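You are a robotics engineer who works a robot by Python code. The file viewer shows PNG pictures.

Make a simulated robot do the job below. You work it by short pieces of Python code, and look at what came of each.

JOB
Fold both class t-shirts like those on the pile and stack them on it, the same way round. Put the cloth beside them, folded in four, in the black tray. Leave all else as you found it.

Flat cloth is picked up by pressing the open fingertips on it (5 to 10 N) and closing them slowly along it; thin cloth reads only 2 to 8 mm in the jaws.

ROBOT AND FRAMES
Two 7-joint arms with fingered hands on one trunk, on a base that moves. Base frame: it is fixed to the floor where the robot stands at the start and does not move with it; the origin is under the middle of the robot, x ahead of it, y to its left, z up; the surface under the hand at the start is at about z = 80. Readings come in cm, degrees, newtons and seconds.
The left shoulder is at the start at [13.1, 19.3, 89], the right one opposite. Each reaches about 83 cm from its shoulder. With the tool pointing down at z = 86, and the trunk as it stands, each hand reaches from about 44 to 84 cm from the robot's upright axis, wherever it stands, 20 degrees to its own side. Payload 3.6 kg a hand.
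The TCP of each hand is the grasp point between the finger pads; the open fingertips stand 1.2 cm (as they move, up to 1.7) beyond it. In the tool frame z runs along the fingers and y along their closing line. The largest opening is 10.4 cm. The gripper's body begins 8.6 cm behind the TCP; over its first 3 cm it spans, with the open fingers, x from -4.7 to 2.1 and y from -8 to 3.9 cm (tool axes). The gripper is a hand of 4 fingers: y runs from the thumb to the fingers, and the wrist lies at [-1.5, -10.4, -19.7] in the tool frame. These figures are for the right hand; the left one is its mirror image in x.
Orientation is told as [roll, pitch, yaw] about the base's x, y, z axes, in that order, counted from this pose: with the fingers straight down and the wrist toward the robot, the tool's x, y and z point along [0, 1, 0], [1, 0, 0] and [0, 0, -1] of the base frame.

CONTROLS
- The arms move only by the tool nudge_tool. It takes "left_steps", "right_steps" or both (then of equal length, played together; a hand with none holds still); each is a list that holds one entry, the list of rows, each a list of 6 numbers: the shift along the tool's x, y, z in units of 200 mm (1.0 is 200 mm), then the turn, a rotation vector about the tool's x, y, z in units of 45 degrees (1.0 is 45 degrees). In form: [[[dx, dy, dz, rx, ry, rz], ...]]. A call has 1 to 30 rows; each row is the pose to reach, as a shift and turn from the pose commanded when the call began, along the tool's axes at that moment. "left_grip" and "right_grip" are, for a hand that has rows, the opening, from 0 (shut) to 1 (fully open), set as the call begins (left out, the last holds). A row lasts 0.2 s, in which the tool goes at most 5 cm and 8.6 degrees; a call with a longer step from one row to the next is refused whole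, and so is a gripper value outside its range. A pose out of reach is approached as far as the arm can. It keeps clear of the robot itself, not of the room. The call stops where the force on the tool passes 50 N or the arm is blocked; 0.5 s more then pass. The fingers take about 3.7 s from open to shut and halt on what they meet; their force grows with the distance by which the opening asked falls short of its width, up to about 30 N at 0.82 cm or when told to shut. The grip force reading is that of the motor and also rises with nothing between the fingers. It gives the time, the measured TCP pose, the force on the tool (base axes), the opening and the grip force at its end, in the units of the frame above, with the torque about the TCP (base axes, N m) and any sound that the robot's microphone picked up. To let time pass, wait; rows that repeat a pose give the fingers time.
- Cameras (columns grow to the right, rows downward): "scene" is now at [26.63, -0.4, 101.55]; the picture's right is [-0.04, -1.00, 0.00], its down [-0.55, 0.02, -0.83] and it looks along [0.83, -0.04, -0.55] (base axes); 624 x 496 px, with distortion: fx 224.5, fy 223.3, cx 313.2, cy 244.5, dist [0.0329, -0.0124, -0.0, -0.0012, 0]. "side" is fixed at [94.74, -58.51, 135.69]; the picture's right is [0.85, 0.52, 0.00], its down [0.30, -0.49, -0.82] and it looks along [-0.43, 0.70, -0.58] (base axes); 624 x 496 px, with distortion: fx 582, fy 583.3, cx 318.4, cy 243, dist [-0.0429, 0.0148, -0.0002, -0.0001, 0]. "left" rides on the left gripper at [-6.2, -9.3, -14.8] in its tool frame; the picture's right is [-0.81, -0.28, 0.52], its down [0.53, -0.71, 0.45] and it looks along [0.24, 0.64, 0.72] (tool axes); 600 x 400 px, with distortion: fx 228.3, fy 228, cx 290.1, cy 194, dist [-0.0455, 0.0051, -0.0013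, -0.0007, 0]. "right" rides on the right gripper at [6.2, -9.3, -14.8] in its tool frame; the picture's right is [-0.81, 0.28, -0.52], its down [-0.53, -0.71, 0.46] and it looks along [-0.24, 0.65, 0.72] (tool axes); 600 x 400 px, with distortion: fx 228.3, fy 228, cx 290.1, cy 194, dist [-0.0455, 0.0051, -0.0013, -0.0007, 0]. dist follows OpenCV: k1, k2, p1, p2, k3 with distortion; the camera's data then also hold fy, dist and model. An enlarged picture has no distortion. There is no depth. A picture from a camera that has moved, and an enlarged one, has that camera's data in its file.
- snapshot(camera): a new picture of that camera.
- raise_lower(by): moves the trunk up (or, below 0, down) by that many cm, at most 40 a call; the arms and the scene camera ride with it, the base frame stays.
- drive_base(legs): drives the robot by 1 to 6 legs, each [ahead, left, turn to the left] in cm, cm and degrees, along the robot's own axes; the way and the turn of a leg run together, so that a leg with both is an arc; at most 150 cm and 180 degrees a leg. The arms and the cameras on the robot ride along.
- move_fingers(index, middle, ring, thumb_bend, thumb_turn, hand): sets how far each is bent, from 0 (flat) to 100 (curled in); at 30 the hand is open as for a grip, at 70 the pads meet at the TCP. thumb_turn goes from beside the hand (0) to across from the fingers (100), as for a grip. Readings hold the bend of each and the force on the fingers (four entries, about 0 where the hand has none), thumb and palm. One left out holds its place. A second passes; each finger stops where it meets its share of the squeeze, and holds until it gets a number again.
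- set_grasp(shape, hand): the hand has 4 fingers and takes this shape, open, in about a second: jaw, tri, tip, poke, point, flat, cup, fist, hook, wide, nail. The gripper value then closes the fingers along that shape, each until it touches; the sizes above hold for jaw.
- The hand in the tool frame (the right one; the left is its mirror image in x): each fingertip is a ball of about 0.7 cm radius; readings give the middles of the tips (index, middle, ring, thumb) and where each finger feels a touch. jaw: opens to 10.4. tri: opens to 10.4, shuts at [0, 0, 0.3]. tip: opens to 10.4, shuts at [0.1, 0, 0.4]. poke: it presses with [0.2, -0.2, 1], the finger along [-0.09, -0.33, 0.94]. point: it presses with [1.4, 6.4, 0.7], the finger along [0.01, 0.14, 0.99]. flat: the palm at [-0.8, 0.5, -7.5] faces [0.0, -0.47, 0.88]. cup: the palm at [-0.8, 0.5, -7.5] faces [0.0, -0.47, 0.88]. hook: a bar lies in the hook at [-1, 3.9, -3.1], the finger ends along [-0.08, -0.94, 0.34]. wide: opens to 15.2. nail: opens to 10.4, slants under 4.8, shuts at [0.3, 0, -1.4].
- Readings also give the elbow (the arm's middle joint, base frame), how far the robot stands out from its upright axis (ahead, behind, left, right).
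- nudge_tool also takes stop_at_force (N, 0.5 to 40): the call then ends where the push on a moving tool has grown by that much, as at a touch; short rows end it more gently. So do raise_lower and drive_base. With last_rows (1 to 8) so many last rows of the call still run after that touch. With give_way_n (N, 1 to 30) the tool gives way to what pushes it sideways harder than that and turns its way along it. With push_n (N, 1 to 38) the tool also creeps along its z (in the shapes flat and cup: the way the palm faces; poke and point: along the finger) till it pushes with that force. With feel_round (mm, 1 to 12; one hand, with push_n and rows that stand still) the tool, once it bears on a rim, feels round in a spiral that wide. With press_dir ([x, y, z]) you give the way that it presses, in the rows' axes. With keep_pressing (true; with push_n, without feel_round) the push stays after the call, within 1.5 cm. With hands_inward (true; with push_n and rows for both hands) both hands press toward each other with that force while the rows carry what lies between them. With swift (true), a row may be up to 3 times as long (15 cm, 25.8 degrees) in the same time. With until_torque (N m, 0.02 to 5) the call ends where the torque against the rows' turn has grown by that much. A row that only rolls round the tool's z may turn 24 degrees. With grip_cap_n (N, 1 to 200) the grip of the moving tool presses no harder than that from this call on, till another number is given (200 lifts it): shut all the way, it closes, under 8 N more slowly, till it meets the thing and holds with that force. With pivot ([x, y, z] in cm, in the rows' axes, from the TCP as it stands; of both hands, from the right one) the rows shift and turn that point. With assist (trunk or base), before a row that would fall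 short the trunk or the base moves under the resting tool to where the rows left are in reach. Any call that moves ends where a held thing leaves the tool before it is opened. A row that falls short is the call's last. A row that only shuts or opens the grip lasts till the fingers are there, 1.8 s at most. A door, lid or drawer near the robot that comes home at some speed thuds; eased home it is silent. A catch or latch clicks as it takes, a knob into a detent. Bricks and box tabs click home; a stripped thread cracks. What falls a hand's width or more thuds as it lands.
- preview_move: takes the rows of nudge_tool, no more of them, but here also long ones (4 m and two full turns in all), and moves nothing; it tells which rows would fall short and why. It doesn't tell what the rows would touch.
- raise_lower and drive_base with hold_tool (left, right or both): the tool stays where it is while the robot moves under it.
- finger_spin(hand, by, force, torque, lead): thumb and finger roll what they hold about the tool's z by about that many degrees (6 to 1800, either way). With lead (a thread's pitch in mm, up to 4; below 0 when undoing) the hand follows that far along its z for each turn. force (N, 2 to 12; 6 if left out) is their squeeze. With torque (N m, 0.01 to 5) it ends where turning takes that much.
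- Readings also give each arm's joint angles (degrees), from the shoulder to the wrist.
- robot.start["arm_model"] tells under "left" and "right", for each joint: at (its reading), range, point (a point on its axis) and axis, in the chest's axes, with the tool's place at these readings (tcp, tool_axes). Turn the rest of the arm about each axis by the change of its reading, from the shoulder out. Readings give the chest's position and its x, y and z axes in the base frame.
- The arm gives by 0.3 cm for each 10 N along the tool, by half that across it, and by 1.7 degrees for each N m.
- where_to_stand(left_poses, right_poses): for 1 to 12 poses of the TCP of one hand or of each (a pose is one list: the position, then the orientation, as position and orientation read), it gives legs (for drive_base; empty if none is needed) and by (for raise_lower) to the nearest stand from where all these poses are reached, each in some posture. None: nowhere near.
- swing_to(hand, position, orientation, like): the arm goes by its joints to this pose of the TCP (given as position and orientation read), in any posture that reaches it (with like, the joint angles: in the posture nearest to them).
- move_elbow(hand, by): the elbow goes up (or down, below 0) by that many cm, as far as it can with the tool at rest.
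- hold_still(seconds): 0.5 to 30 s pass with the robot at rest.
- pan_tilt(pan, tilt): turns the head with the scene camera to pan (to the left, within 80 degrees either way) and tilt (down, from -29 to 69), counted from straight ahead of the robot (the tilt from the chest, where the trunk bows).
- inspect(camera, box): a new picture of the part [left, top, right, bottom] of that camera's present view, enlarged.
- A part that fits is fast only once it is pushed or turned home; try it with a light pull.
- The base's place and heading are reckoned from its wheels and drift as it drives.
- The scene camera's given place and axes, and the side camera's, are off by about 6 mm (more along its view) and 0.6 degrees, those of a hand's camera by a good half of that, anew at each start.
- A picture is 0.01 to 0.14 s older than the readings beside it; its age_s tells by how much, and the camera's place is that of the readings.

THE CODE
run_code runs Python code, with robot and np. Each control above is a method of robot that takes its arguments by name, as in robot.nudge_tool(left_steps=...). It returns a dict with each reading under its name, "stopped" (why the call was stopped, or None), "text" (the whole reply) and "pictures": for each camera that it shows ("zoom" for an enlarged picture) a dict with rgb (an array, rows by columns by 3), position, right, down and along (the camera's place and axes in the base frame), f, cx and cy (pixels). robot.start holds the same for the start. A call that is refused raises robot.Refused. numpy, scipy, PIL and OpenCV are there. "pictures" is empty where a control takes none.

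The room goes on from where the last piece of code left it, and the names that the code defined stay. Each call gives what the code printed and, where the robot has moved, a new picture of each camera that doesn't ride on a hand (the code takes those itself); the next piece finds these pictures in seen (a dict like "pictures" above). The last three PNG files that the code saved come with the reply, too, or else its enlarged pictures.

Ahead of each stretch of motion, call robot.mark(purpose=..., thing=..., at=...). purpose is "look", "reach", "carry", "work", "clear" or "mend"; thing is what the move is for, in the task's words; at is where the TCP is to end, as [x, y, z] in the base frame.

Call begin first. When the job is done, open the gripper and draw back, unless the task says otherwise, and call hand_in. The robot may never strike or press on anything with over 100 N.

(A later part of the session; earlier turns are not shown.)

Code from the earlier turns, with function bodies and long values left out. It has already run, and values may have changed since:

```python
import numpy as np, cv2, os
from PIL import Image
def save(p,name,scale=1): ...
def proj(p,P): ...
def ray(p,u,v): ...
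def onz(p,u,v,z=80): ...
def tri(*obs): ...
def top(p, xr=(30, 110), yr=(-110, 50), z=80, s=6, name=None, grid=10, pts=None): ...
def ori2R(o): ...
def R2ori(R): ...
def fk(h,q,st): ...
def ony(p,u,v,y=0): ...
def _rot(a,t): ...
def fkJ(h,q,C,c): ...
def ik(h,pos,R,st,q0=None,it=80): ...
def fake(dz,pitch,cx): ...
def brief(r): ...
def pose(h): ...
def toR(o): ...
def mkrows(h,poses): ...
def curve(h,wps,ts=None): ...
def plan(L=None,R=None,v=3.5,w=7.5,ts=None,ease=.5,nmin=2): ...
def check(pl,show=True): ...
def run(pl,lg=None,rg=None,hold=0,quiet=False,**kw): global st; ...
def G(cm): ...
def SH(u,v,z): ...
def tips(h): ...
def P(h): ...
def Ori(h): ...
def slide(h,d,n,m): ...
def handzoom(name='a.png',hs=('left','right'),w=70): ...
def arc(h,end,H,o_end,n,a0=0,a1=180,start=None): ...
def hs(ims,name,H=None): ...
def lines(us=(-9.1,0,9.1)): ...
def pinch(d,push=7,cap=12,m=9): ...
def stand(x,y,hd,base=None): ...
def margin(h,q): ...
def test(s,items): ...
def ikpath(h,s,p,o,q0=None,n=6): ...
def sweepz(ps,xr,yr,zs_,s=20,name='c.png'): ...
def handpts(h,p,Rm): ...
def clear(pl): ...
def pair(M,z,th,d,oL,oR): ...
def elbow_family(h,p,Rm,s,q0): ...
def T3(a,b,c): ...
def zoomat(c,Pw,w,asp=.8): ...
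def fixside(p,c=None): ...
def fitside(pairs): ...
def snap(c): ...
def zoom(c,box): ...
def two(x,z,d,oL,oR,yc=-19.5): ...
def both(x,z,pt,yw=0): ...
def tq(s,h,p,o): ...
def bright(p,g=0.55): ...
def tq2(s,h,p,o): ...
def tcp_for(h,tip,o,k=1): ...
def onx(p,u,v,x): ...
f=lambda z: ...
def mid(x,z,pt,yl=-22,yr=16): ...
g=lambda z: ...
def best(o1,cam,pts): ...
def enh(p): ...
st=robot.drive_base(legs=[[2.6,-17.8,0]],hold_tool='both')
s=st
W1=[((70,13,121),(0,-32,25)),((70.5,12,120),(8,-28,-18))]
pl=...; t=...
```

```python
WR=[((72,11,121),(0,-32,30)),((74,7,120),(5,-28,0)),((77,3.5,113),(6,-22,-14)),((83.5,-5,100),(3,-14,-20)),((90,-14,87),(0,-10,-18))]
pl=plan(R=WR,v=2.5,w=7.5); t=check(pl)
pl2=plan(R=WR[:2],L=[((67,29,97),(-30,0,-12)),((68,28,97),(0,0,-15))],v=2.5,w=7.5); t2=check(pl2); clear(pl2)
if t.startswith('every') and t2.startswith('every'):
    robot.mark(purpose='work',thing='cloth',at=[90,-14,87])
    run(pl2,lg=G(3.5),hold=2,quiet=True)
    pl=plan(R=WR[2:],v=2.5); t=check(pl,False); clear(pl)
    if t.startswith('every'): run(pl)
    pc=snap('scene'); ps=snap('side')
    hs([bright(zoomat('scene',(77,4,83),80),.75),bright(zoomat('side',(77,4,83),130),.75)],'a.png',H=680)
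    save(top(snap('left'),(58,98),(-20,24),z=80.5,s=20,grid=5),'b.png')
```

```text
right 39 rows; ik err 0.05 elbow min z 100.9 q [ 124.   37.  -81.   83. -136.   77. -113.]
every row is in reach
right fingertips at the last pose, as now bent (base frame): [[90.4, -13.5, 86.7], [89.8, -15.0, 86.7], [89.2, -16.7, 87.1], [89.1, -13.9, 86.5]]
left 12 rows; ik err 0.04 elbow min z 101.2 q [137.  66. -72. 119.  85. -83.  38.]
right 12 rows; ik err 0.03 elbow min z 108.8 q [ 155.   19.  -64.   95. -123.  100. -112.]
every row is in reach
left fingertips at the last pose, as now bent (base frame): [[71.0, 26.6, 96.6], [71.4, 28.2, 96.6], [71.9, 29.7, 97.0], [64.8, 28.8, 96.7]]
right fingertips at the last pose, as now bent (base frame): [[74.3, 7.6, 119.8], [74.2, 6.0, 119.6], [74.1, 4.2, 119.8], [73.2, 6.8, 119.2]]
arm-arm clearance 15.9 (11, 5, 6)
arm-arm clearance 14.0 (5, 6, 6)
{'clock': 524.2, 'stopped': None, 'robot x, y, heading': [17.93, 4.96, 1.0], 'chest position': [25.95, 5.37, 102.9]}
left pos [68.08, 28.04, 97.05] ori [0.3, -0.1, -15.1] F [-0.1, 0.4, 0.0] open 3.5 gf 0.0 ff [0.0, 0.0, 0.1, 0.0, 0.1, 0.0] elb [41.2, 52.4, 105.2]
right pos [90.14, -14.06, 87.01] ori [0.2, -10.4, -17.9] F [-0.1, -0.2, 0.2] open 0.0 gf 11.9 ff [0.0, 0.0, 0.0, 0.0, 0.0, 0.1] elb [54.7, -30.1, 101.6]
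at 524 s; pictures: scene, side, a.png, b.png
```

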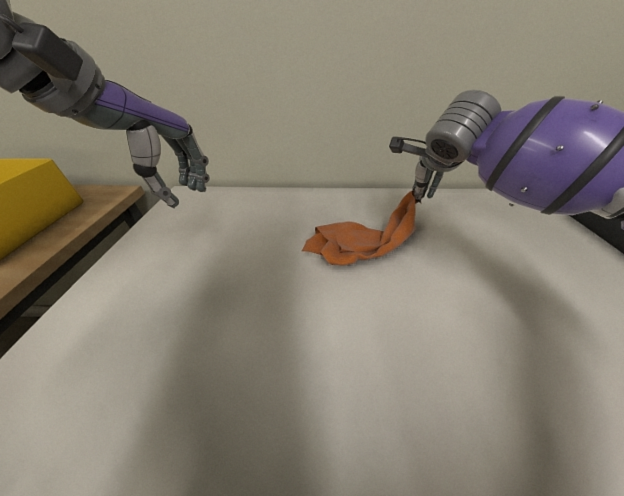

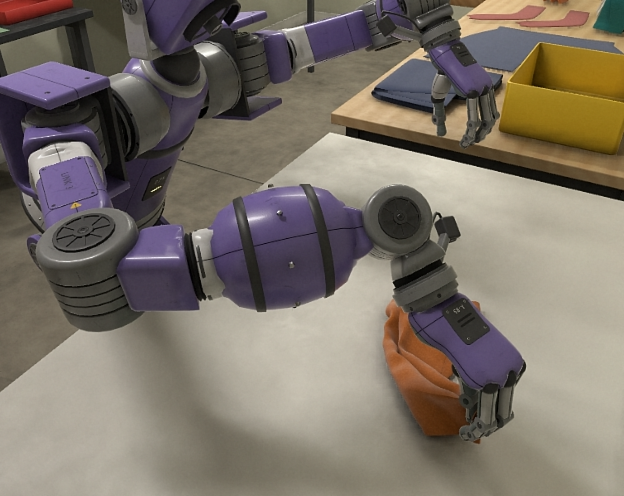

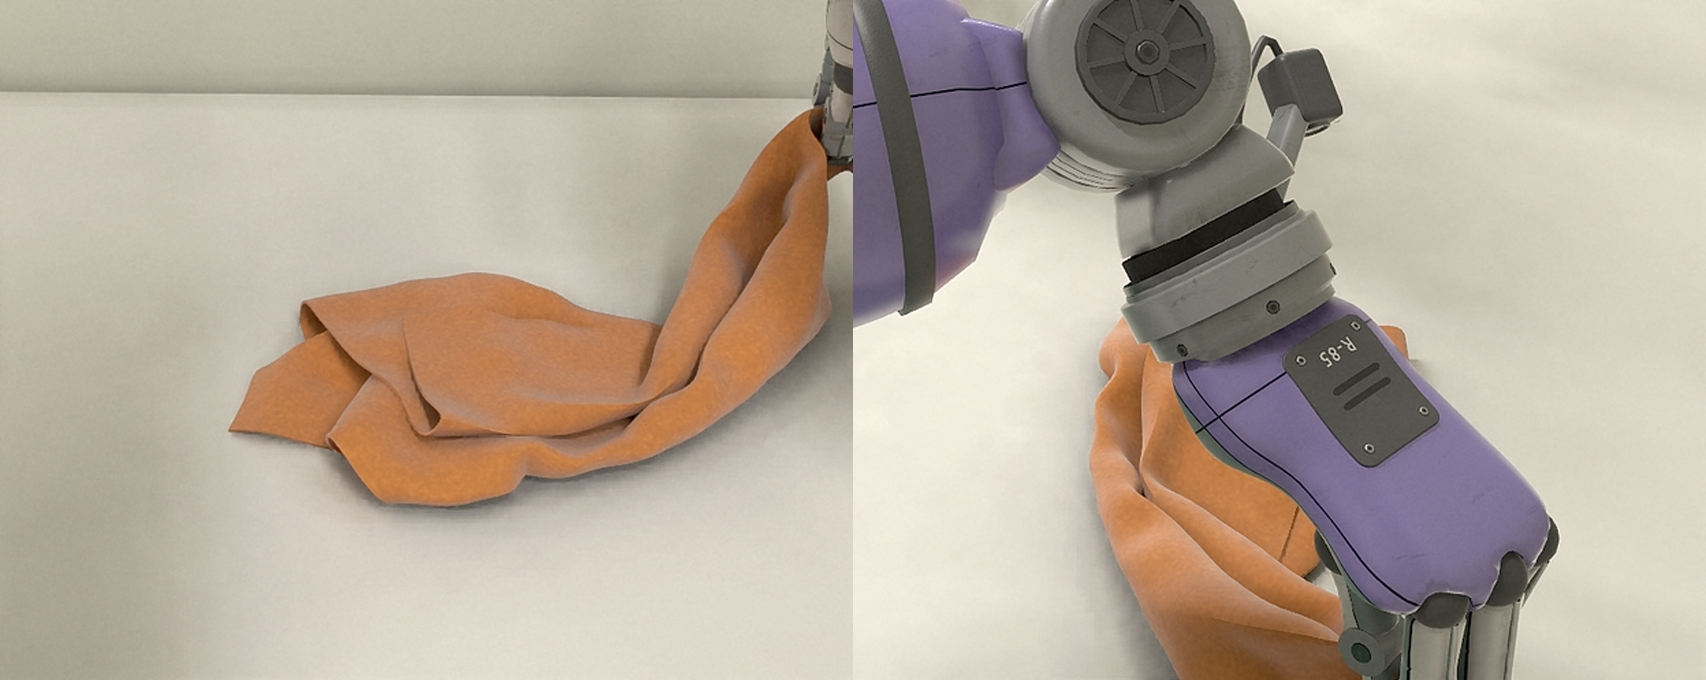

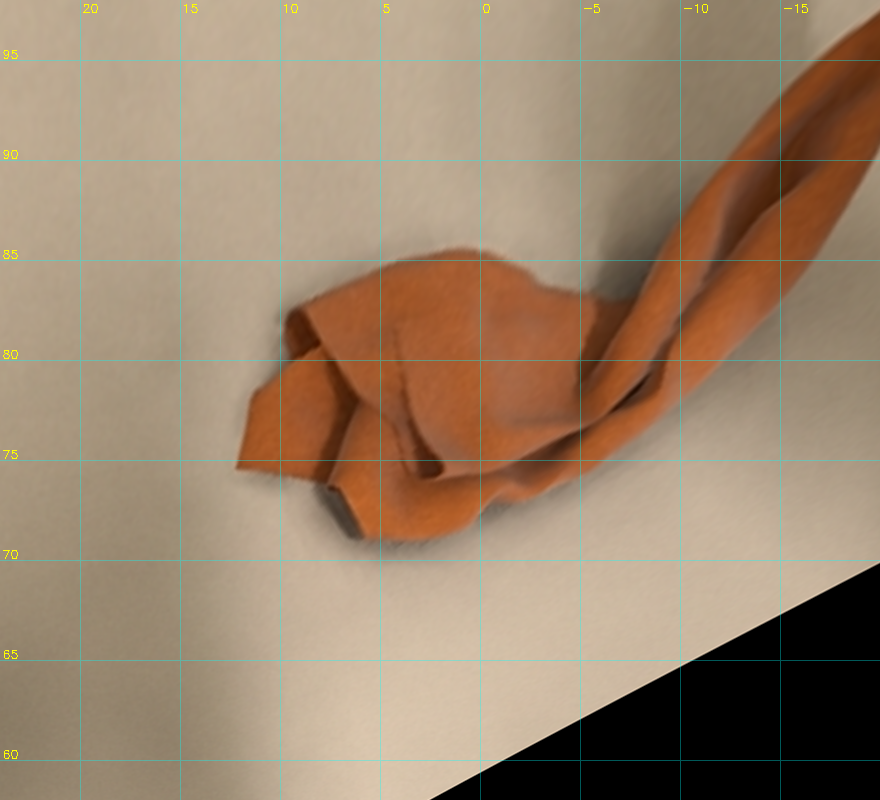

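```python
brief(st)
ps=snap('scene'); pd=snap('side'); pL=snap('left'); pR=snap('right')
top(pd,(60,100),(-25,25),81,16,'t_side.png')
top(ps,(60,100),(-25,25),81,16,'t_scene.png')
import inspect as _i
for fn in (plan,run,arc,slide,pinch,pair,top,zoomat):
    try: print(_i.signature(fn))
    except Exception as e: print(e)
z1=zoomat('side',(80,0,82),200)
```

```text
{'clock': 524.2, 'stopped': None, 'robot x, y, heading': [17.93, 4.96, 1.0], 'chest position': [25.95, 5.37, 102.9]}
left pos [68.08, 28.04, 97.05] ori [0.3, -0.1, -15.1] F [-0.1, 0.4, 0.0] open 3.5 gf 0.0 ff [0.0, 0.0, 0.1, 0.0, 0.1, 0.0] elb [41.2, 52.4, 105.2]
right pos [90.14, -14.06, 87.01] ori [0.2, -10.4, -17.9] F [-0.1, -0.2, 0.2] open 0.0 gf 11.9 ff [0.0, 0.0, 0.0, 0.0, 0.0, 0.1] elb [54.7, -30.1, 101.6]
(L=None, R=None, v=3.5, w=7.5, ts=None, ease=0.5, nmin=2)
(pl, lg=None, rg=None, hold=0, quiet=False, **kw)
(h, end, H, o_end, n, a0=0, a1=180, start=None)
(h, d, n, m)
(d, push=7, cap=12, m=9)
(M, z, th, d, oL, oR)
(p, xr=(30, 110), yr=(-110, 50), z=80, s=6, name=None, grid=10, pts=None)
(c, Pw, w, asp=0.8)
at 524 s; pictures: t_side.png, t_scene.png
```

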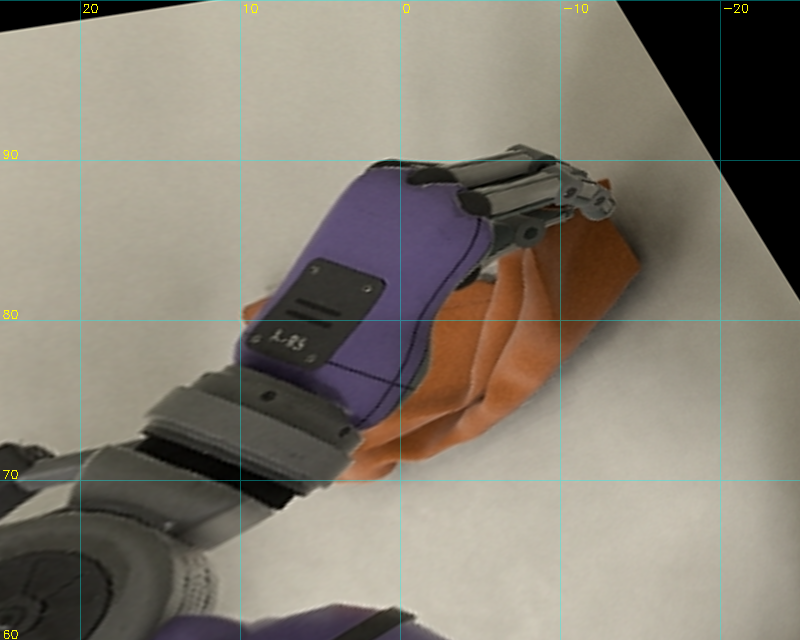

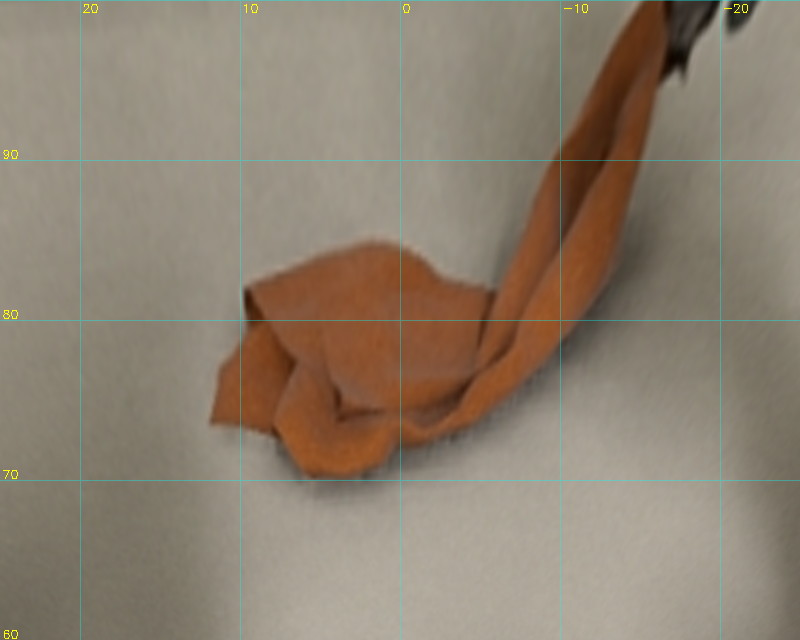

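```python
a=zoomat('scene',(80,0,82),130)
b=zoomat('left',(78,4,82),260)
c=zoomat('right',(82,-4,82),330)
save(bright(a['rgb'],1.2),'a.png',1.5); save(bright(b['rgb'],1.2),'b.png',1.5); save(bright(c['rgb'],1.2),'c.png',1.5)
```

```text
at 524 s; pictures: a.png, b.png, c.png
```

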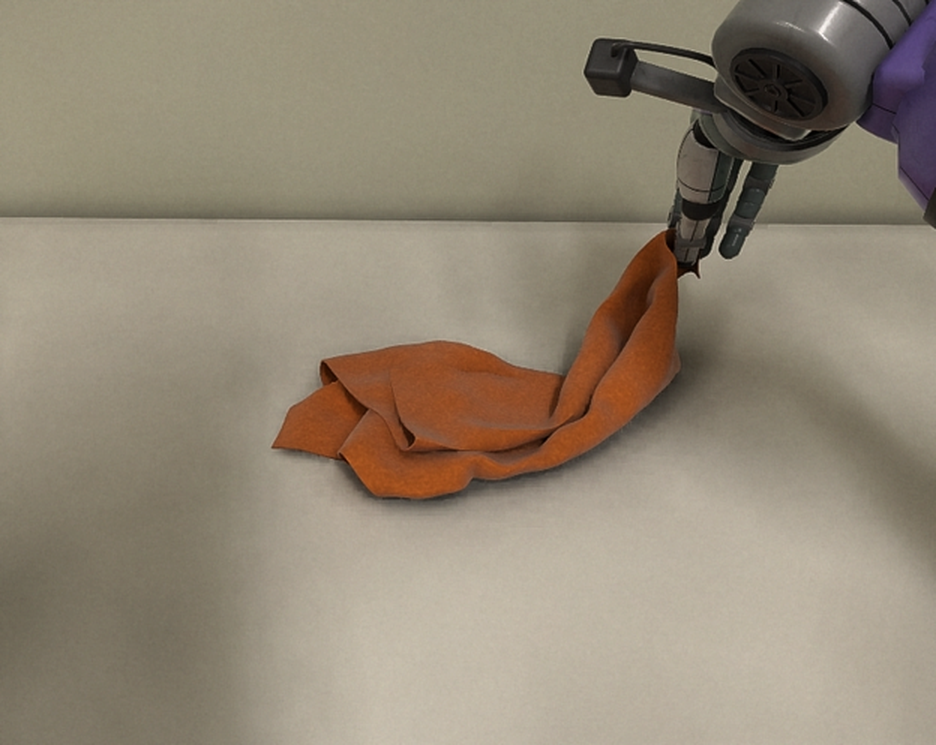

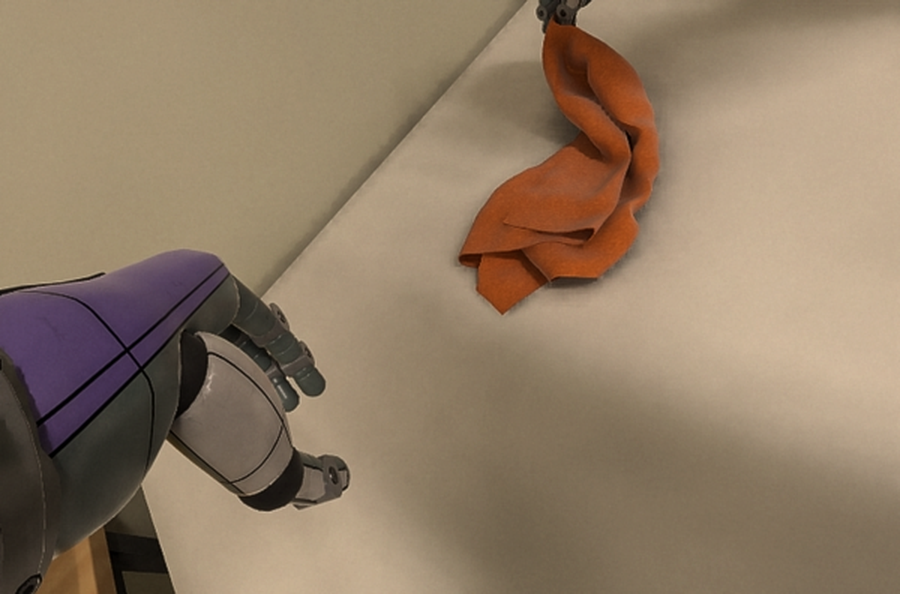

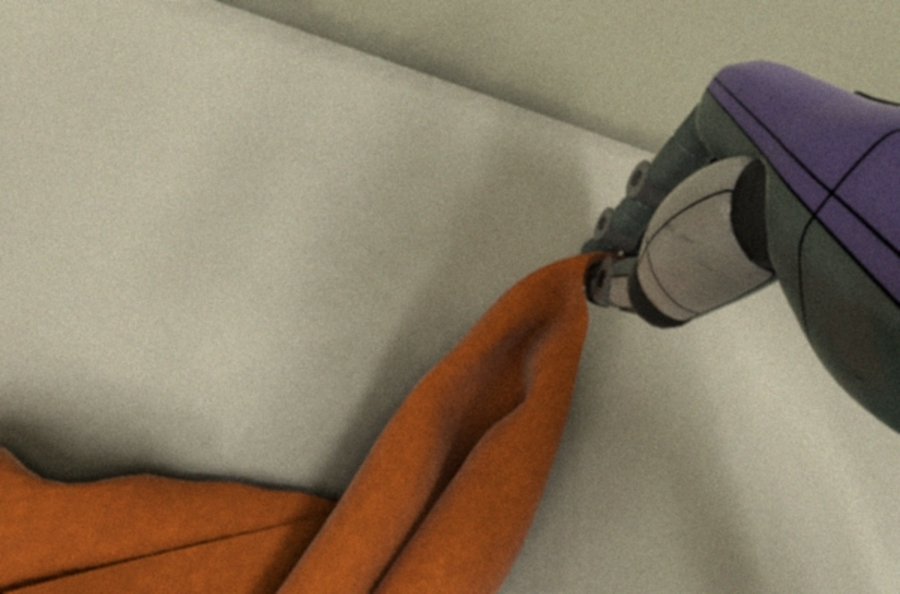

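```python
a=zoomat('scene',(78,3,82),80)
b=zoomat('left',(78,4,82),100)
save(bright(a['rgb'],1.3),'a.png',1.6); save(bright(b['rgb'],1.3),'b.png',1.6)
c=snap('right'); save(bright(c['rgb'],1.3),'c.png',1.6)
```

```text
at 524 s; pictures: a.png, b.png, c.png
```

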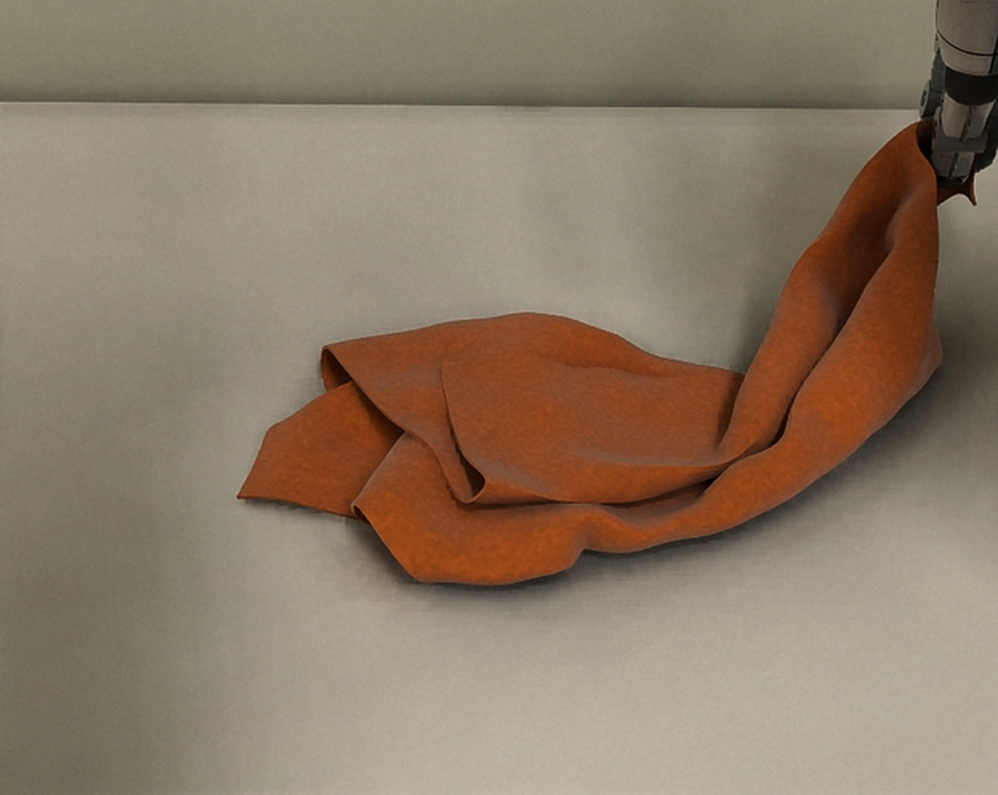

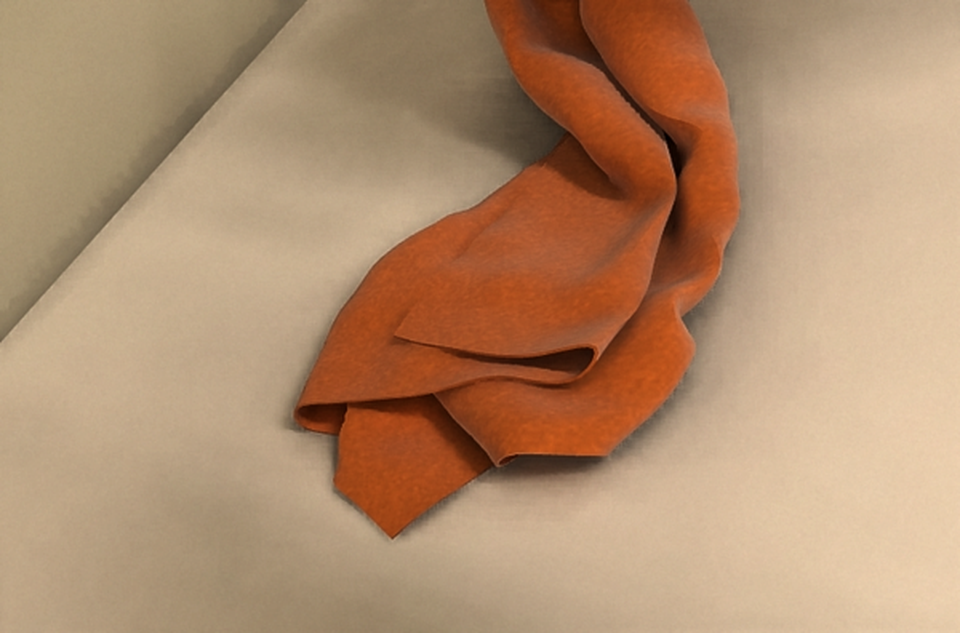

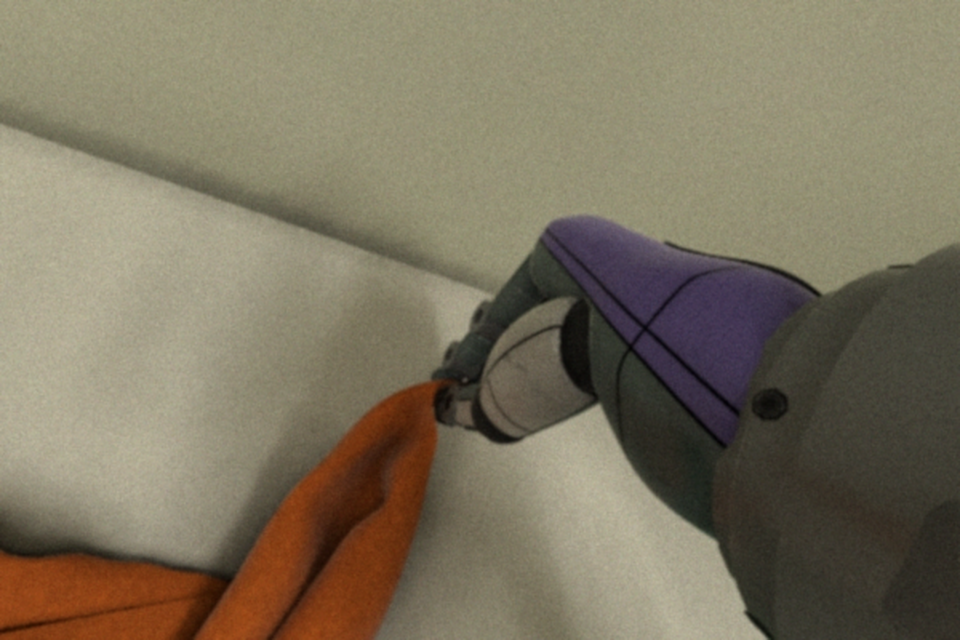

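```python
S=1.6
pairs={'C':((237,497),(392,539)),'v1':((268,430),(335,485)),'lobe':((354,510),(499,466)),'lobe2':((420,581),(607,456)),'M':((323,348),(298,406)),'B':((441,364),(395,335)),'L':((484,484),(597,349))}
Q={}
for k,(u,v) in pairs.items():
    r=tri((a,u[0]/S,u[1]/S),(b,v[0]/S,v[1]/S)); Q[k]=r; print(k,r)
for k,uv in {'C':(392,539),'v1':(335,485),'e1':(340,440),'e2':(347,406),'cd':(495,467),'x':(436,395)}.items():
    print(k,np.round(onz(b,uv[0]/S,uv[1]/S,80.3),1),np.round(onz(b,uv[0]/S,uv[1]/S,81),1))
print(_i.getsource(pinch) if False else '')
top(b,(68,88),(-2,18),80.3,40,'t.png',grid=2)
print(tips('left'))
```

```text
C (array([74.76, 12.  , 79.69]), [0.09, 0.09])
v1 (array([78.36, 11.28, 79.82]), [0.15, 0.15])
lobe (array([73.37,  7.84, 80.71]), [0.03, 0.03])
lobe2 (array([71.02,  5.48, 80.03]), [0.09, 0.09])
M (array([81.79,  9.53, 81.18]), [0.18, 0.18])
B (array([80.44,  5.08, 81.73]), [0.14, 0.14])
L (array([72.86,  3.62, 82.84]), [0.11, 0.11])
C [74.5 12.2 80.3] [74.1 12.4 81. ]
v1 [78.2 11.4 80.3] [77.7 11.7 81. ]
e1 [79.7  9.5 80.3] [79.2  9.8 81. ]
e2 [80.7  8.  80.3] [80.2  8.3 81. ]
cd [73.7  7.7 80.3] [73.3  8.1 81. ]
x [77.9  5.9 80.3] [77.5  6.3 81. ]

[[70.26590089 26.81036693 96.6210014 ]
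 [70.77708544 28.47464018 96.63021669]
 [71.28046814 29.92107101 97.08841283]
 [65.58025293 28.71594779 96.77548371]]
at 524 s; pictures: t.png
```

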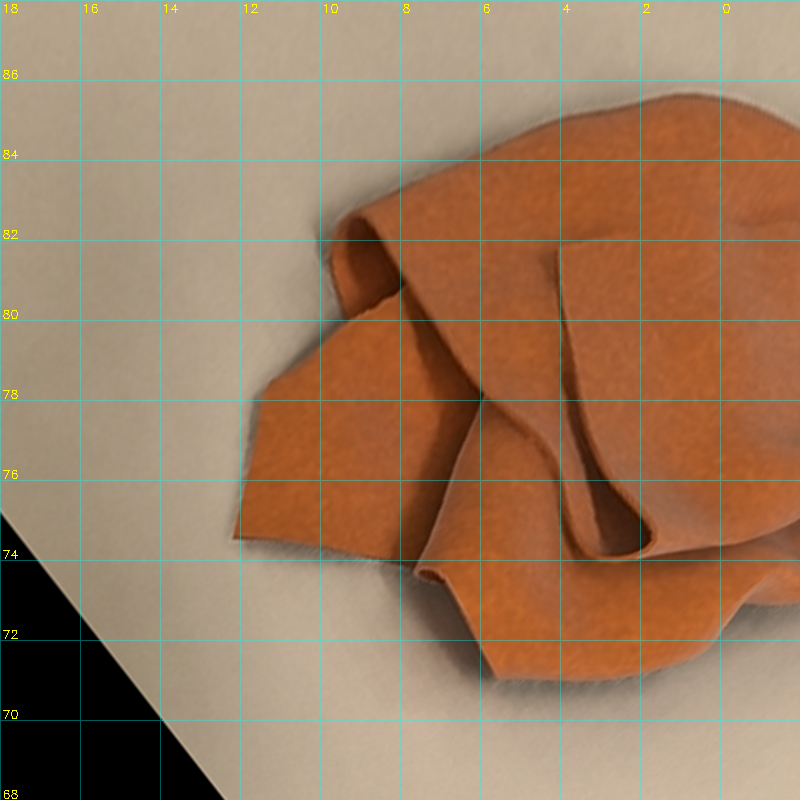

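```python
robot.mark(purpose="reach",thing="the cloth's free corner",at=[76.6,9.8,81.2])
pl=plan(L=[((74.5,13.5,89.5),(0,0,-4)),((76.6,9.9,84.5),(0,0,0)),((76.6,9.9,82.2),(0,0,0))])
print(check(pl)); clear(pl)
run(pl,lg=G(3.2))
print(np.round(tips('left'),1))
b=zoomat('left',(76.6,9.8,81),150); a=zoomat('scene',(77,9,81),80)
save(bright(b['rgb'],1.3),'b.png',1.5); save(bright(a['rgb'],1.3),'a.png',1.3)
top(b,(68,88),(-2,18),80.3,35,'t.png',grid=2,pts=[t for t in tips('left')])
```

```text
left 10 rows; ik err 0.05 elbow min z 101.0 q [125.  30. -87. 105.  53. -82.  76.]
every row is in reach
left fingertips at the last pose, as now bent (base frame): [[78.9, 9.2, 81.8], [79.0, 10.9, 81.8], [79.0, 12.5, 82.2], [74.0, 9.8, 81.9]]
every row is in reach
left fingertips at the last pose, as now bent (base frame): [[78.9, 9.2, 81.8], [79.0, 10.9, 81.8], [79.0, 12.5, 82.2], [74.0, 9.8, 81.9]]
arm-arm clearance 10.7 (8, 6, 5)
{'clock': 526.6, 'stopped': None, 'robot x, y, heading': [17.93, 4.96, 1.0], 'chest position': [25.98, 5.37, 102.8]}
left pos [76.48, 9.78, 82.14] ori [-0.3, 0.2, -0.4] F [-0.3, 0.4, 0.1] open 3.21 gf 0.0 ff [0.0, 0.0, 0.1, 0.0, 0.0, 0.0] elb [55.4, 38.3, 100.9]
right pos [90.09, -14.02, 87.05] ori [0.0, -10.0, -17.8] F [0.0, -0.1, 0.3] open 0.0 gf 11.6 ff [0.0, 0.1, 0.0, 0.0, 0.0, 0.0] elb [54.8, -30.1, 101.6]
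[[78.8  9.2 81.8]
 [78.9 10.8 81.7]
 [78.7 12.4 82.1]
 [74.1  9.8 81.8]]
at 527 s; pictures: scene, side, b.png, a.png, t.png
```

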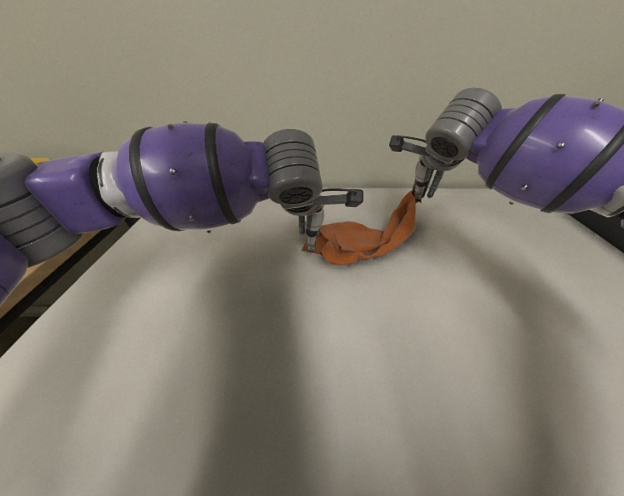

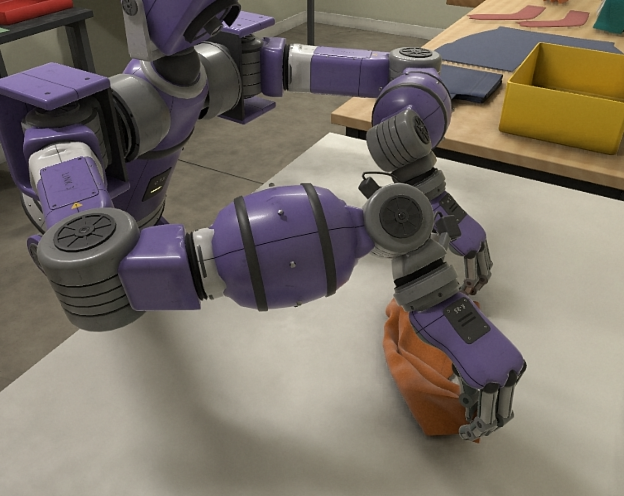

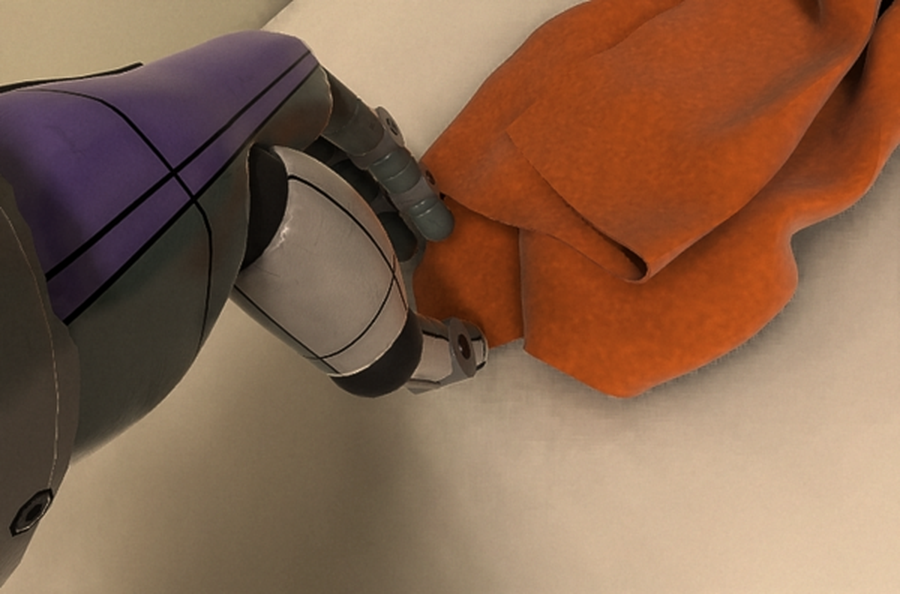

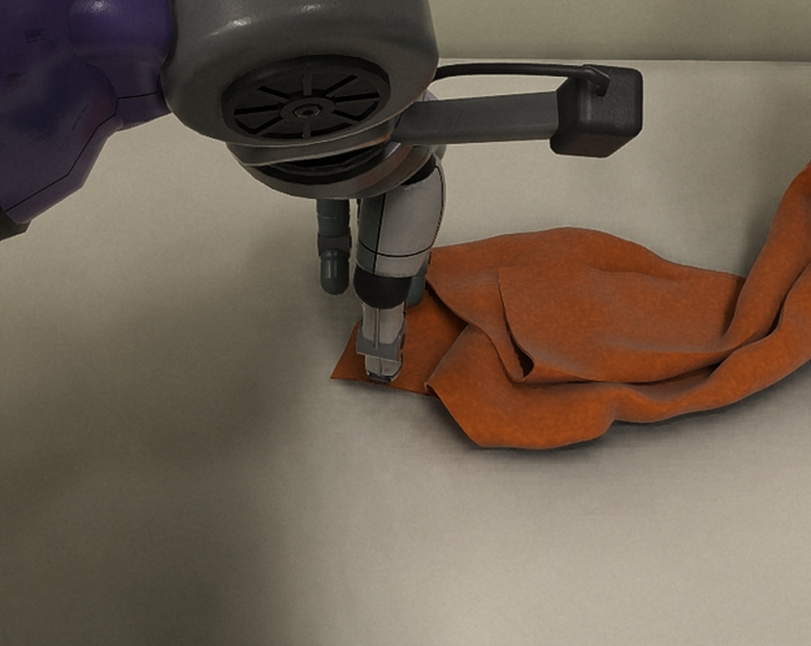

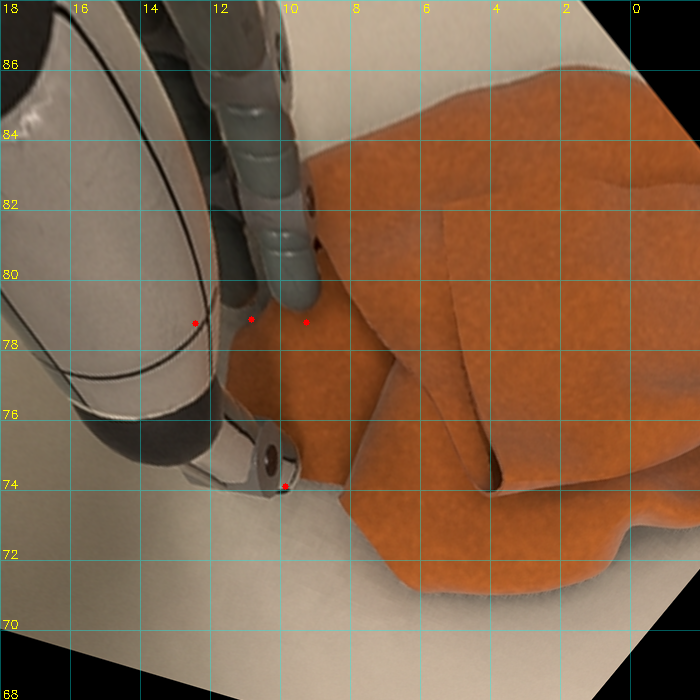

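```python
pl=plan(L=[((77.1,9.7,81.7),(0,0,0))]); run(pl,quiet=True)
pinch({'left':0.0},push=7,cap=12,m=9)
print(np.round(tips('left'),1))
b=zoomat('left',(76.6,9.8,81),150); a=zoomat('scene',(77,9,81),80)
save(bright(b['rgb'],1.3),'b.png',1.5); save(bright(a['rgb'],1.3),'a.png',1.3)
```

```text
left down [77.2   9.7  81.34] [-0.5, 1.2, 6.6] [[79.3, 9.1, 81.0], [79.6, 10.8, 80.9], [79.4, 12.4, 81.3], [74.8, 9.7, 81.0]]
{'clock': 532.3, 'stopped': None, 'robot x, y, heading': [17.93, 4.96, 1.0], 'chest position': [25.93, 5.37, 102.8]}
left pos [77.18, 9.67, 81.46] ori [-0.1, -0.4, 0.2] F [0.7, 0.0, 7.1] open 0.0 gf 11.8 ff [0.0, 0.0, 0.0, 0.0, 0.0, 0.0] elb [55.6, 37.9, 100.4]
right pos [90.04, -14.03, 87.08] ori [0.0, -10.0, -17.9] F [0.0, -0.2, 0.2] open 0.0 gf 12.3 ff [0.1, 0.0, 0.1, 0.0, 0.0, 0.1] elb [54.8, -30.1, 101.6]
left [[-0.49, 0.69, 0.49], [1.06, 0.19, 0.51], [2.73, -0.05, -0.01], [-0.01, -0.52, 0.42]]
[[77.9  9.2 81. ]
 [77.4 10.7 80.9]
 [77.1 12.4 81.5]
 [76.7  9.7 81. ]]
at 532 s; pictures: scene, side, b.png, a.png
```

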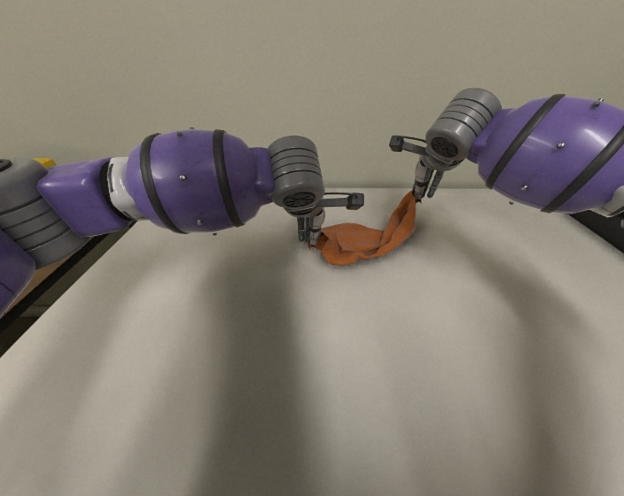

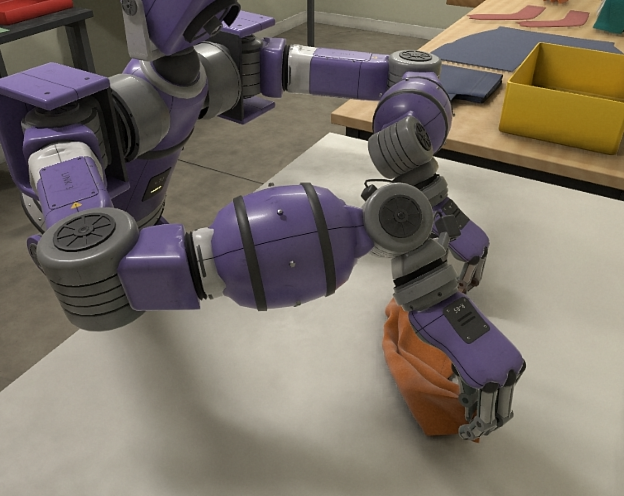

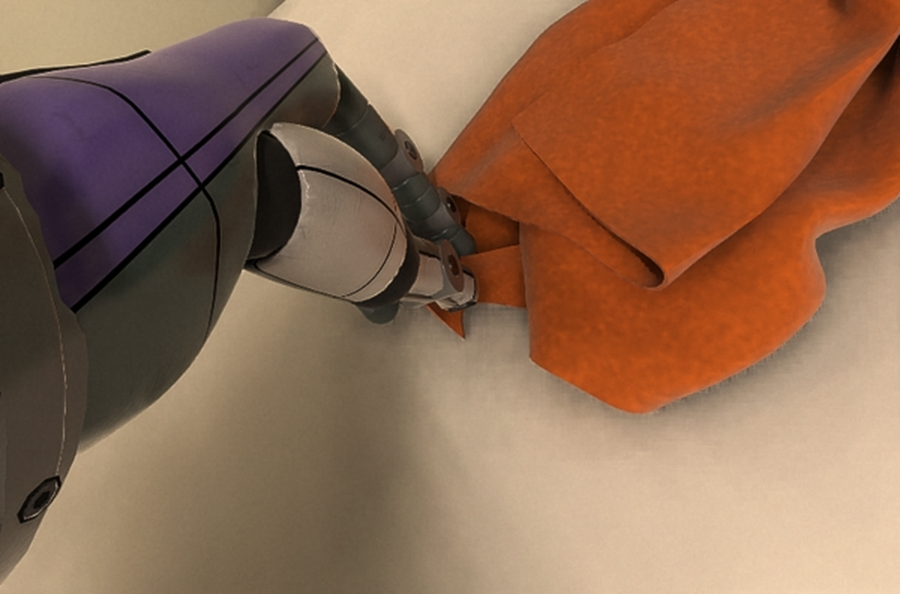

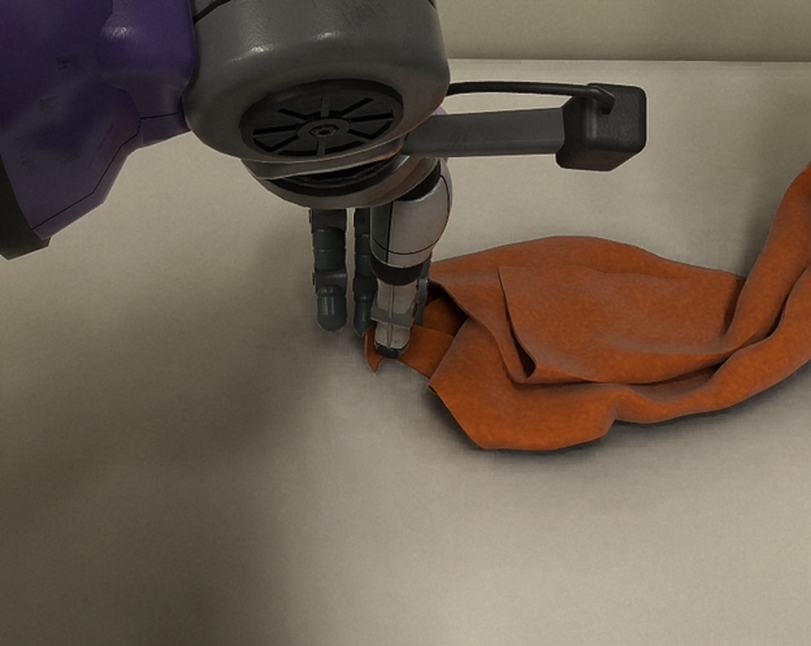

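```python
robot.mark(purpose="work",thing="the cloth: lift and spread it",at=[68,13.5,105])
pl=plan(L=[((76.3,10.5,85.5),(0,0,2)),((72,12.5,96),(0,0,8)),((68,13.5,105),(0,0,15))],
        R=[((90,-14,89),(0,-10,-14)),((89.5,-12.8,97),(0,-10,-2)),((89,-11.5,105),(0,-10,10))],v=3.0)
t=check(pl); clear(pl)
if t.startswith('every'):
    run(pl,hold=2)
    a=zoomat('scene',(78,1,95),260); d=zoomat('side',(78,1,92),400); b=snap('left'); c=snap('right')
    save(bright(a['rgb'],1.2),'a.png',1.3); save(bright(d['rgb'],1.2),'d.png',1.3); hs([bright(b['rgb'],1.2),bright(c['rgb'],1.2)],'b.png',500)
```

```text
left 11 rows; ik err 0.03 elbow min z 101.2 q [ 150.   30.  -72.  108.   80. -112.   85.]
right 11 rows; ik err 0.05 elbow min z 102.0 q [ 141.   36.  -73.   71. -108.   76. -153.]
every row is in reach
left fingertips at the last pose, as now bent (base frame): [[68.8, 13.1, 104.1], [67.9, 14.6, 104.1], [67.3, 16.0, 104.6], [67.5, 13.3, 104.2]]
right fingertips at the last pose, as now bent (base frame): [[89.1, -10.9, 104.6], [89.3, -12.4, 104.6], [89.5, -14.2, 105.0], [88.1, -11.8, 104.4]]
arm-arm clearance 10.9 (0, 6, 6)
{'clock': 535.2, 'stopped': None, 'robot x, y, heading': [17.93, 4.96, 1.0], 'chest position': [25.97, 5.38, 102.82]}
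left pos [68.05, 13.46, 104.57] ori [0.1, 0.5, 14.9] F [0.0, -0.2, -0.1] open 0.0 gf 12.6 ff [0.0, 0.0, 0.1, 0.0, 0.0, 0.0] elb [52.2, 38.7, 114.1]
right pos [88.96, -11.46, 104.98] ori [-0.2, -10.0, 10.0] F [0.1, 0.0, 0.0] open 0.0 gf 12.4 ff [0.0, 0.0, 0.1, 0.1, 0.0, 0.0] elb [54.3, -29.2, 109.0]
at 536 s; pictures: scene, side, a.png, d.png, b.png
```

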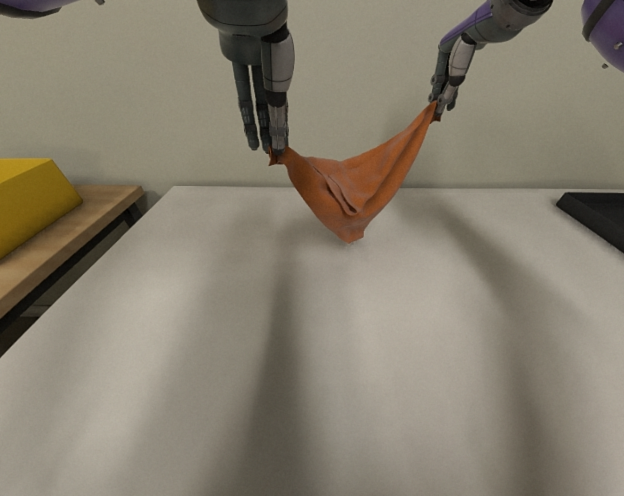

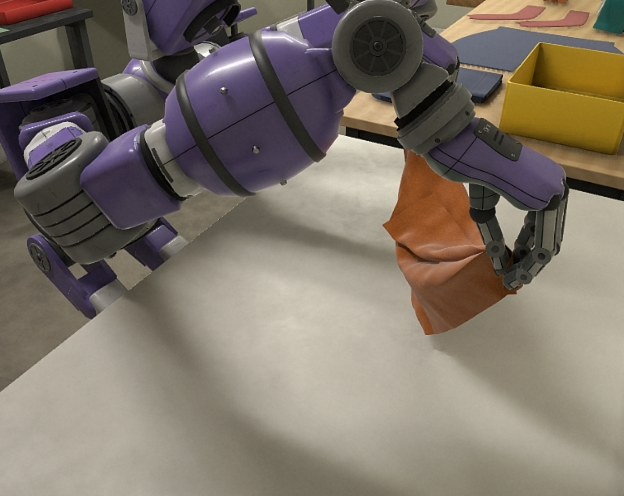

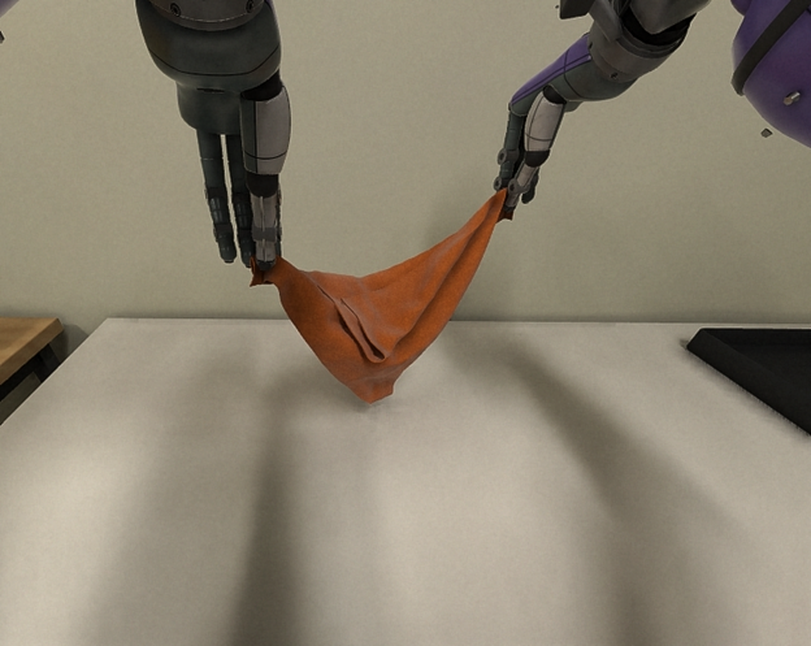

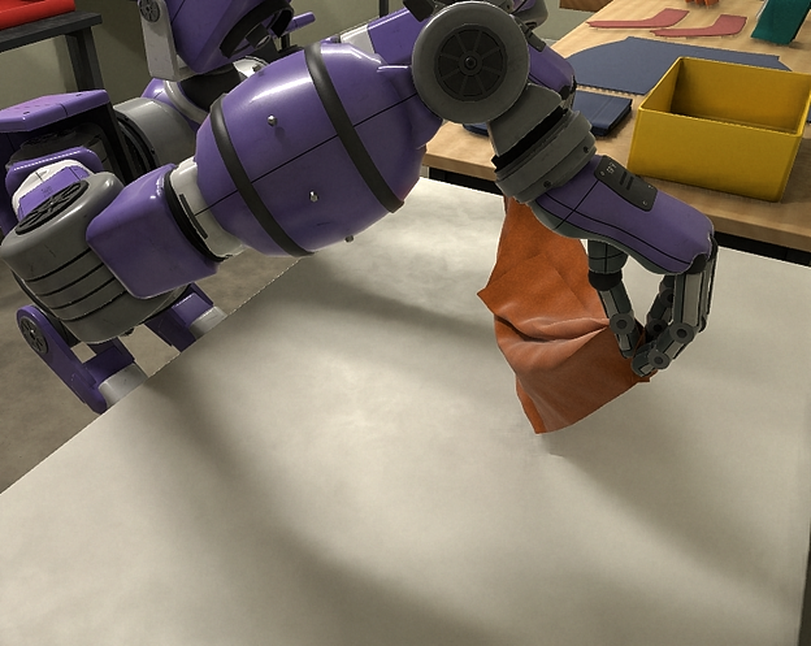

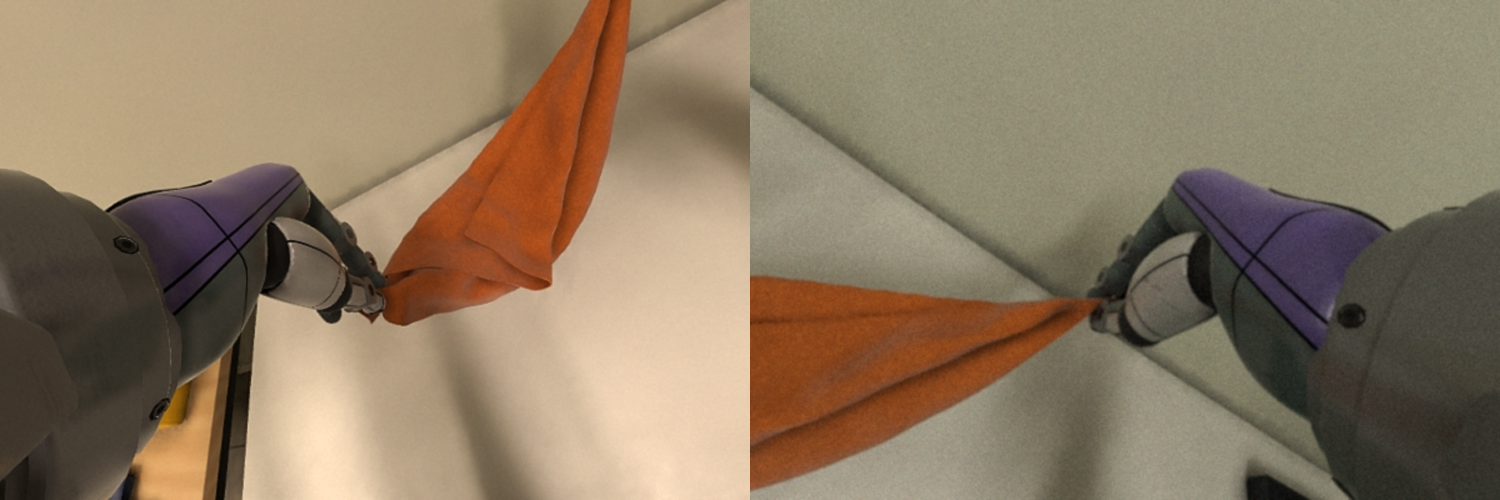

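```python
a=zoomat('scene',(78,1,94),190); d=zoomat('side',(78,1,92),240); b=zoomat('left',(76,2,96),260)
save(bright(a['rgb'],1.3),'a.png',1.5); save(bright(d['rgb'],1.2),'d.png',1.5); save(bright(b['rgb'],1.3),'b.png',1.5)
```

```text
at 538 s; pictures: a.png, d.png, b.png
```

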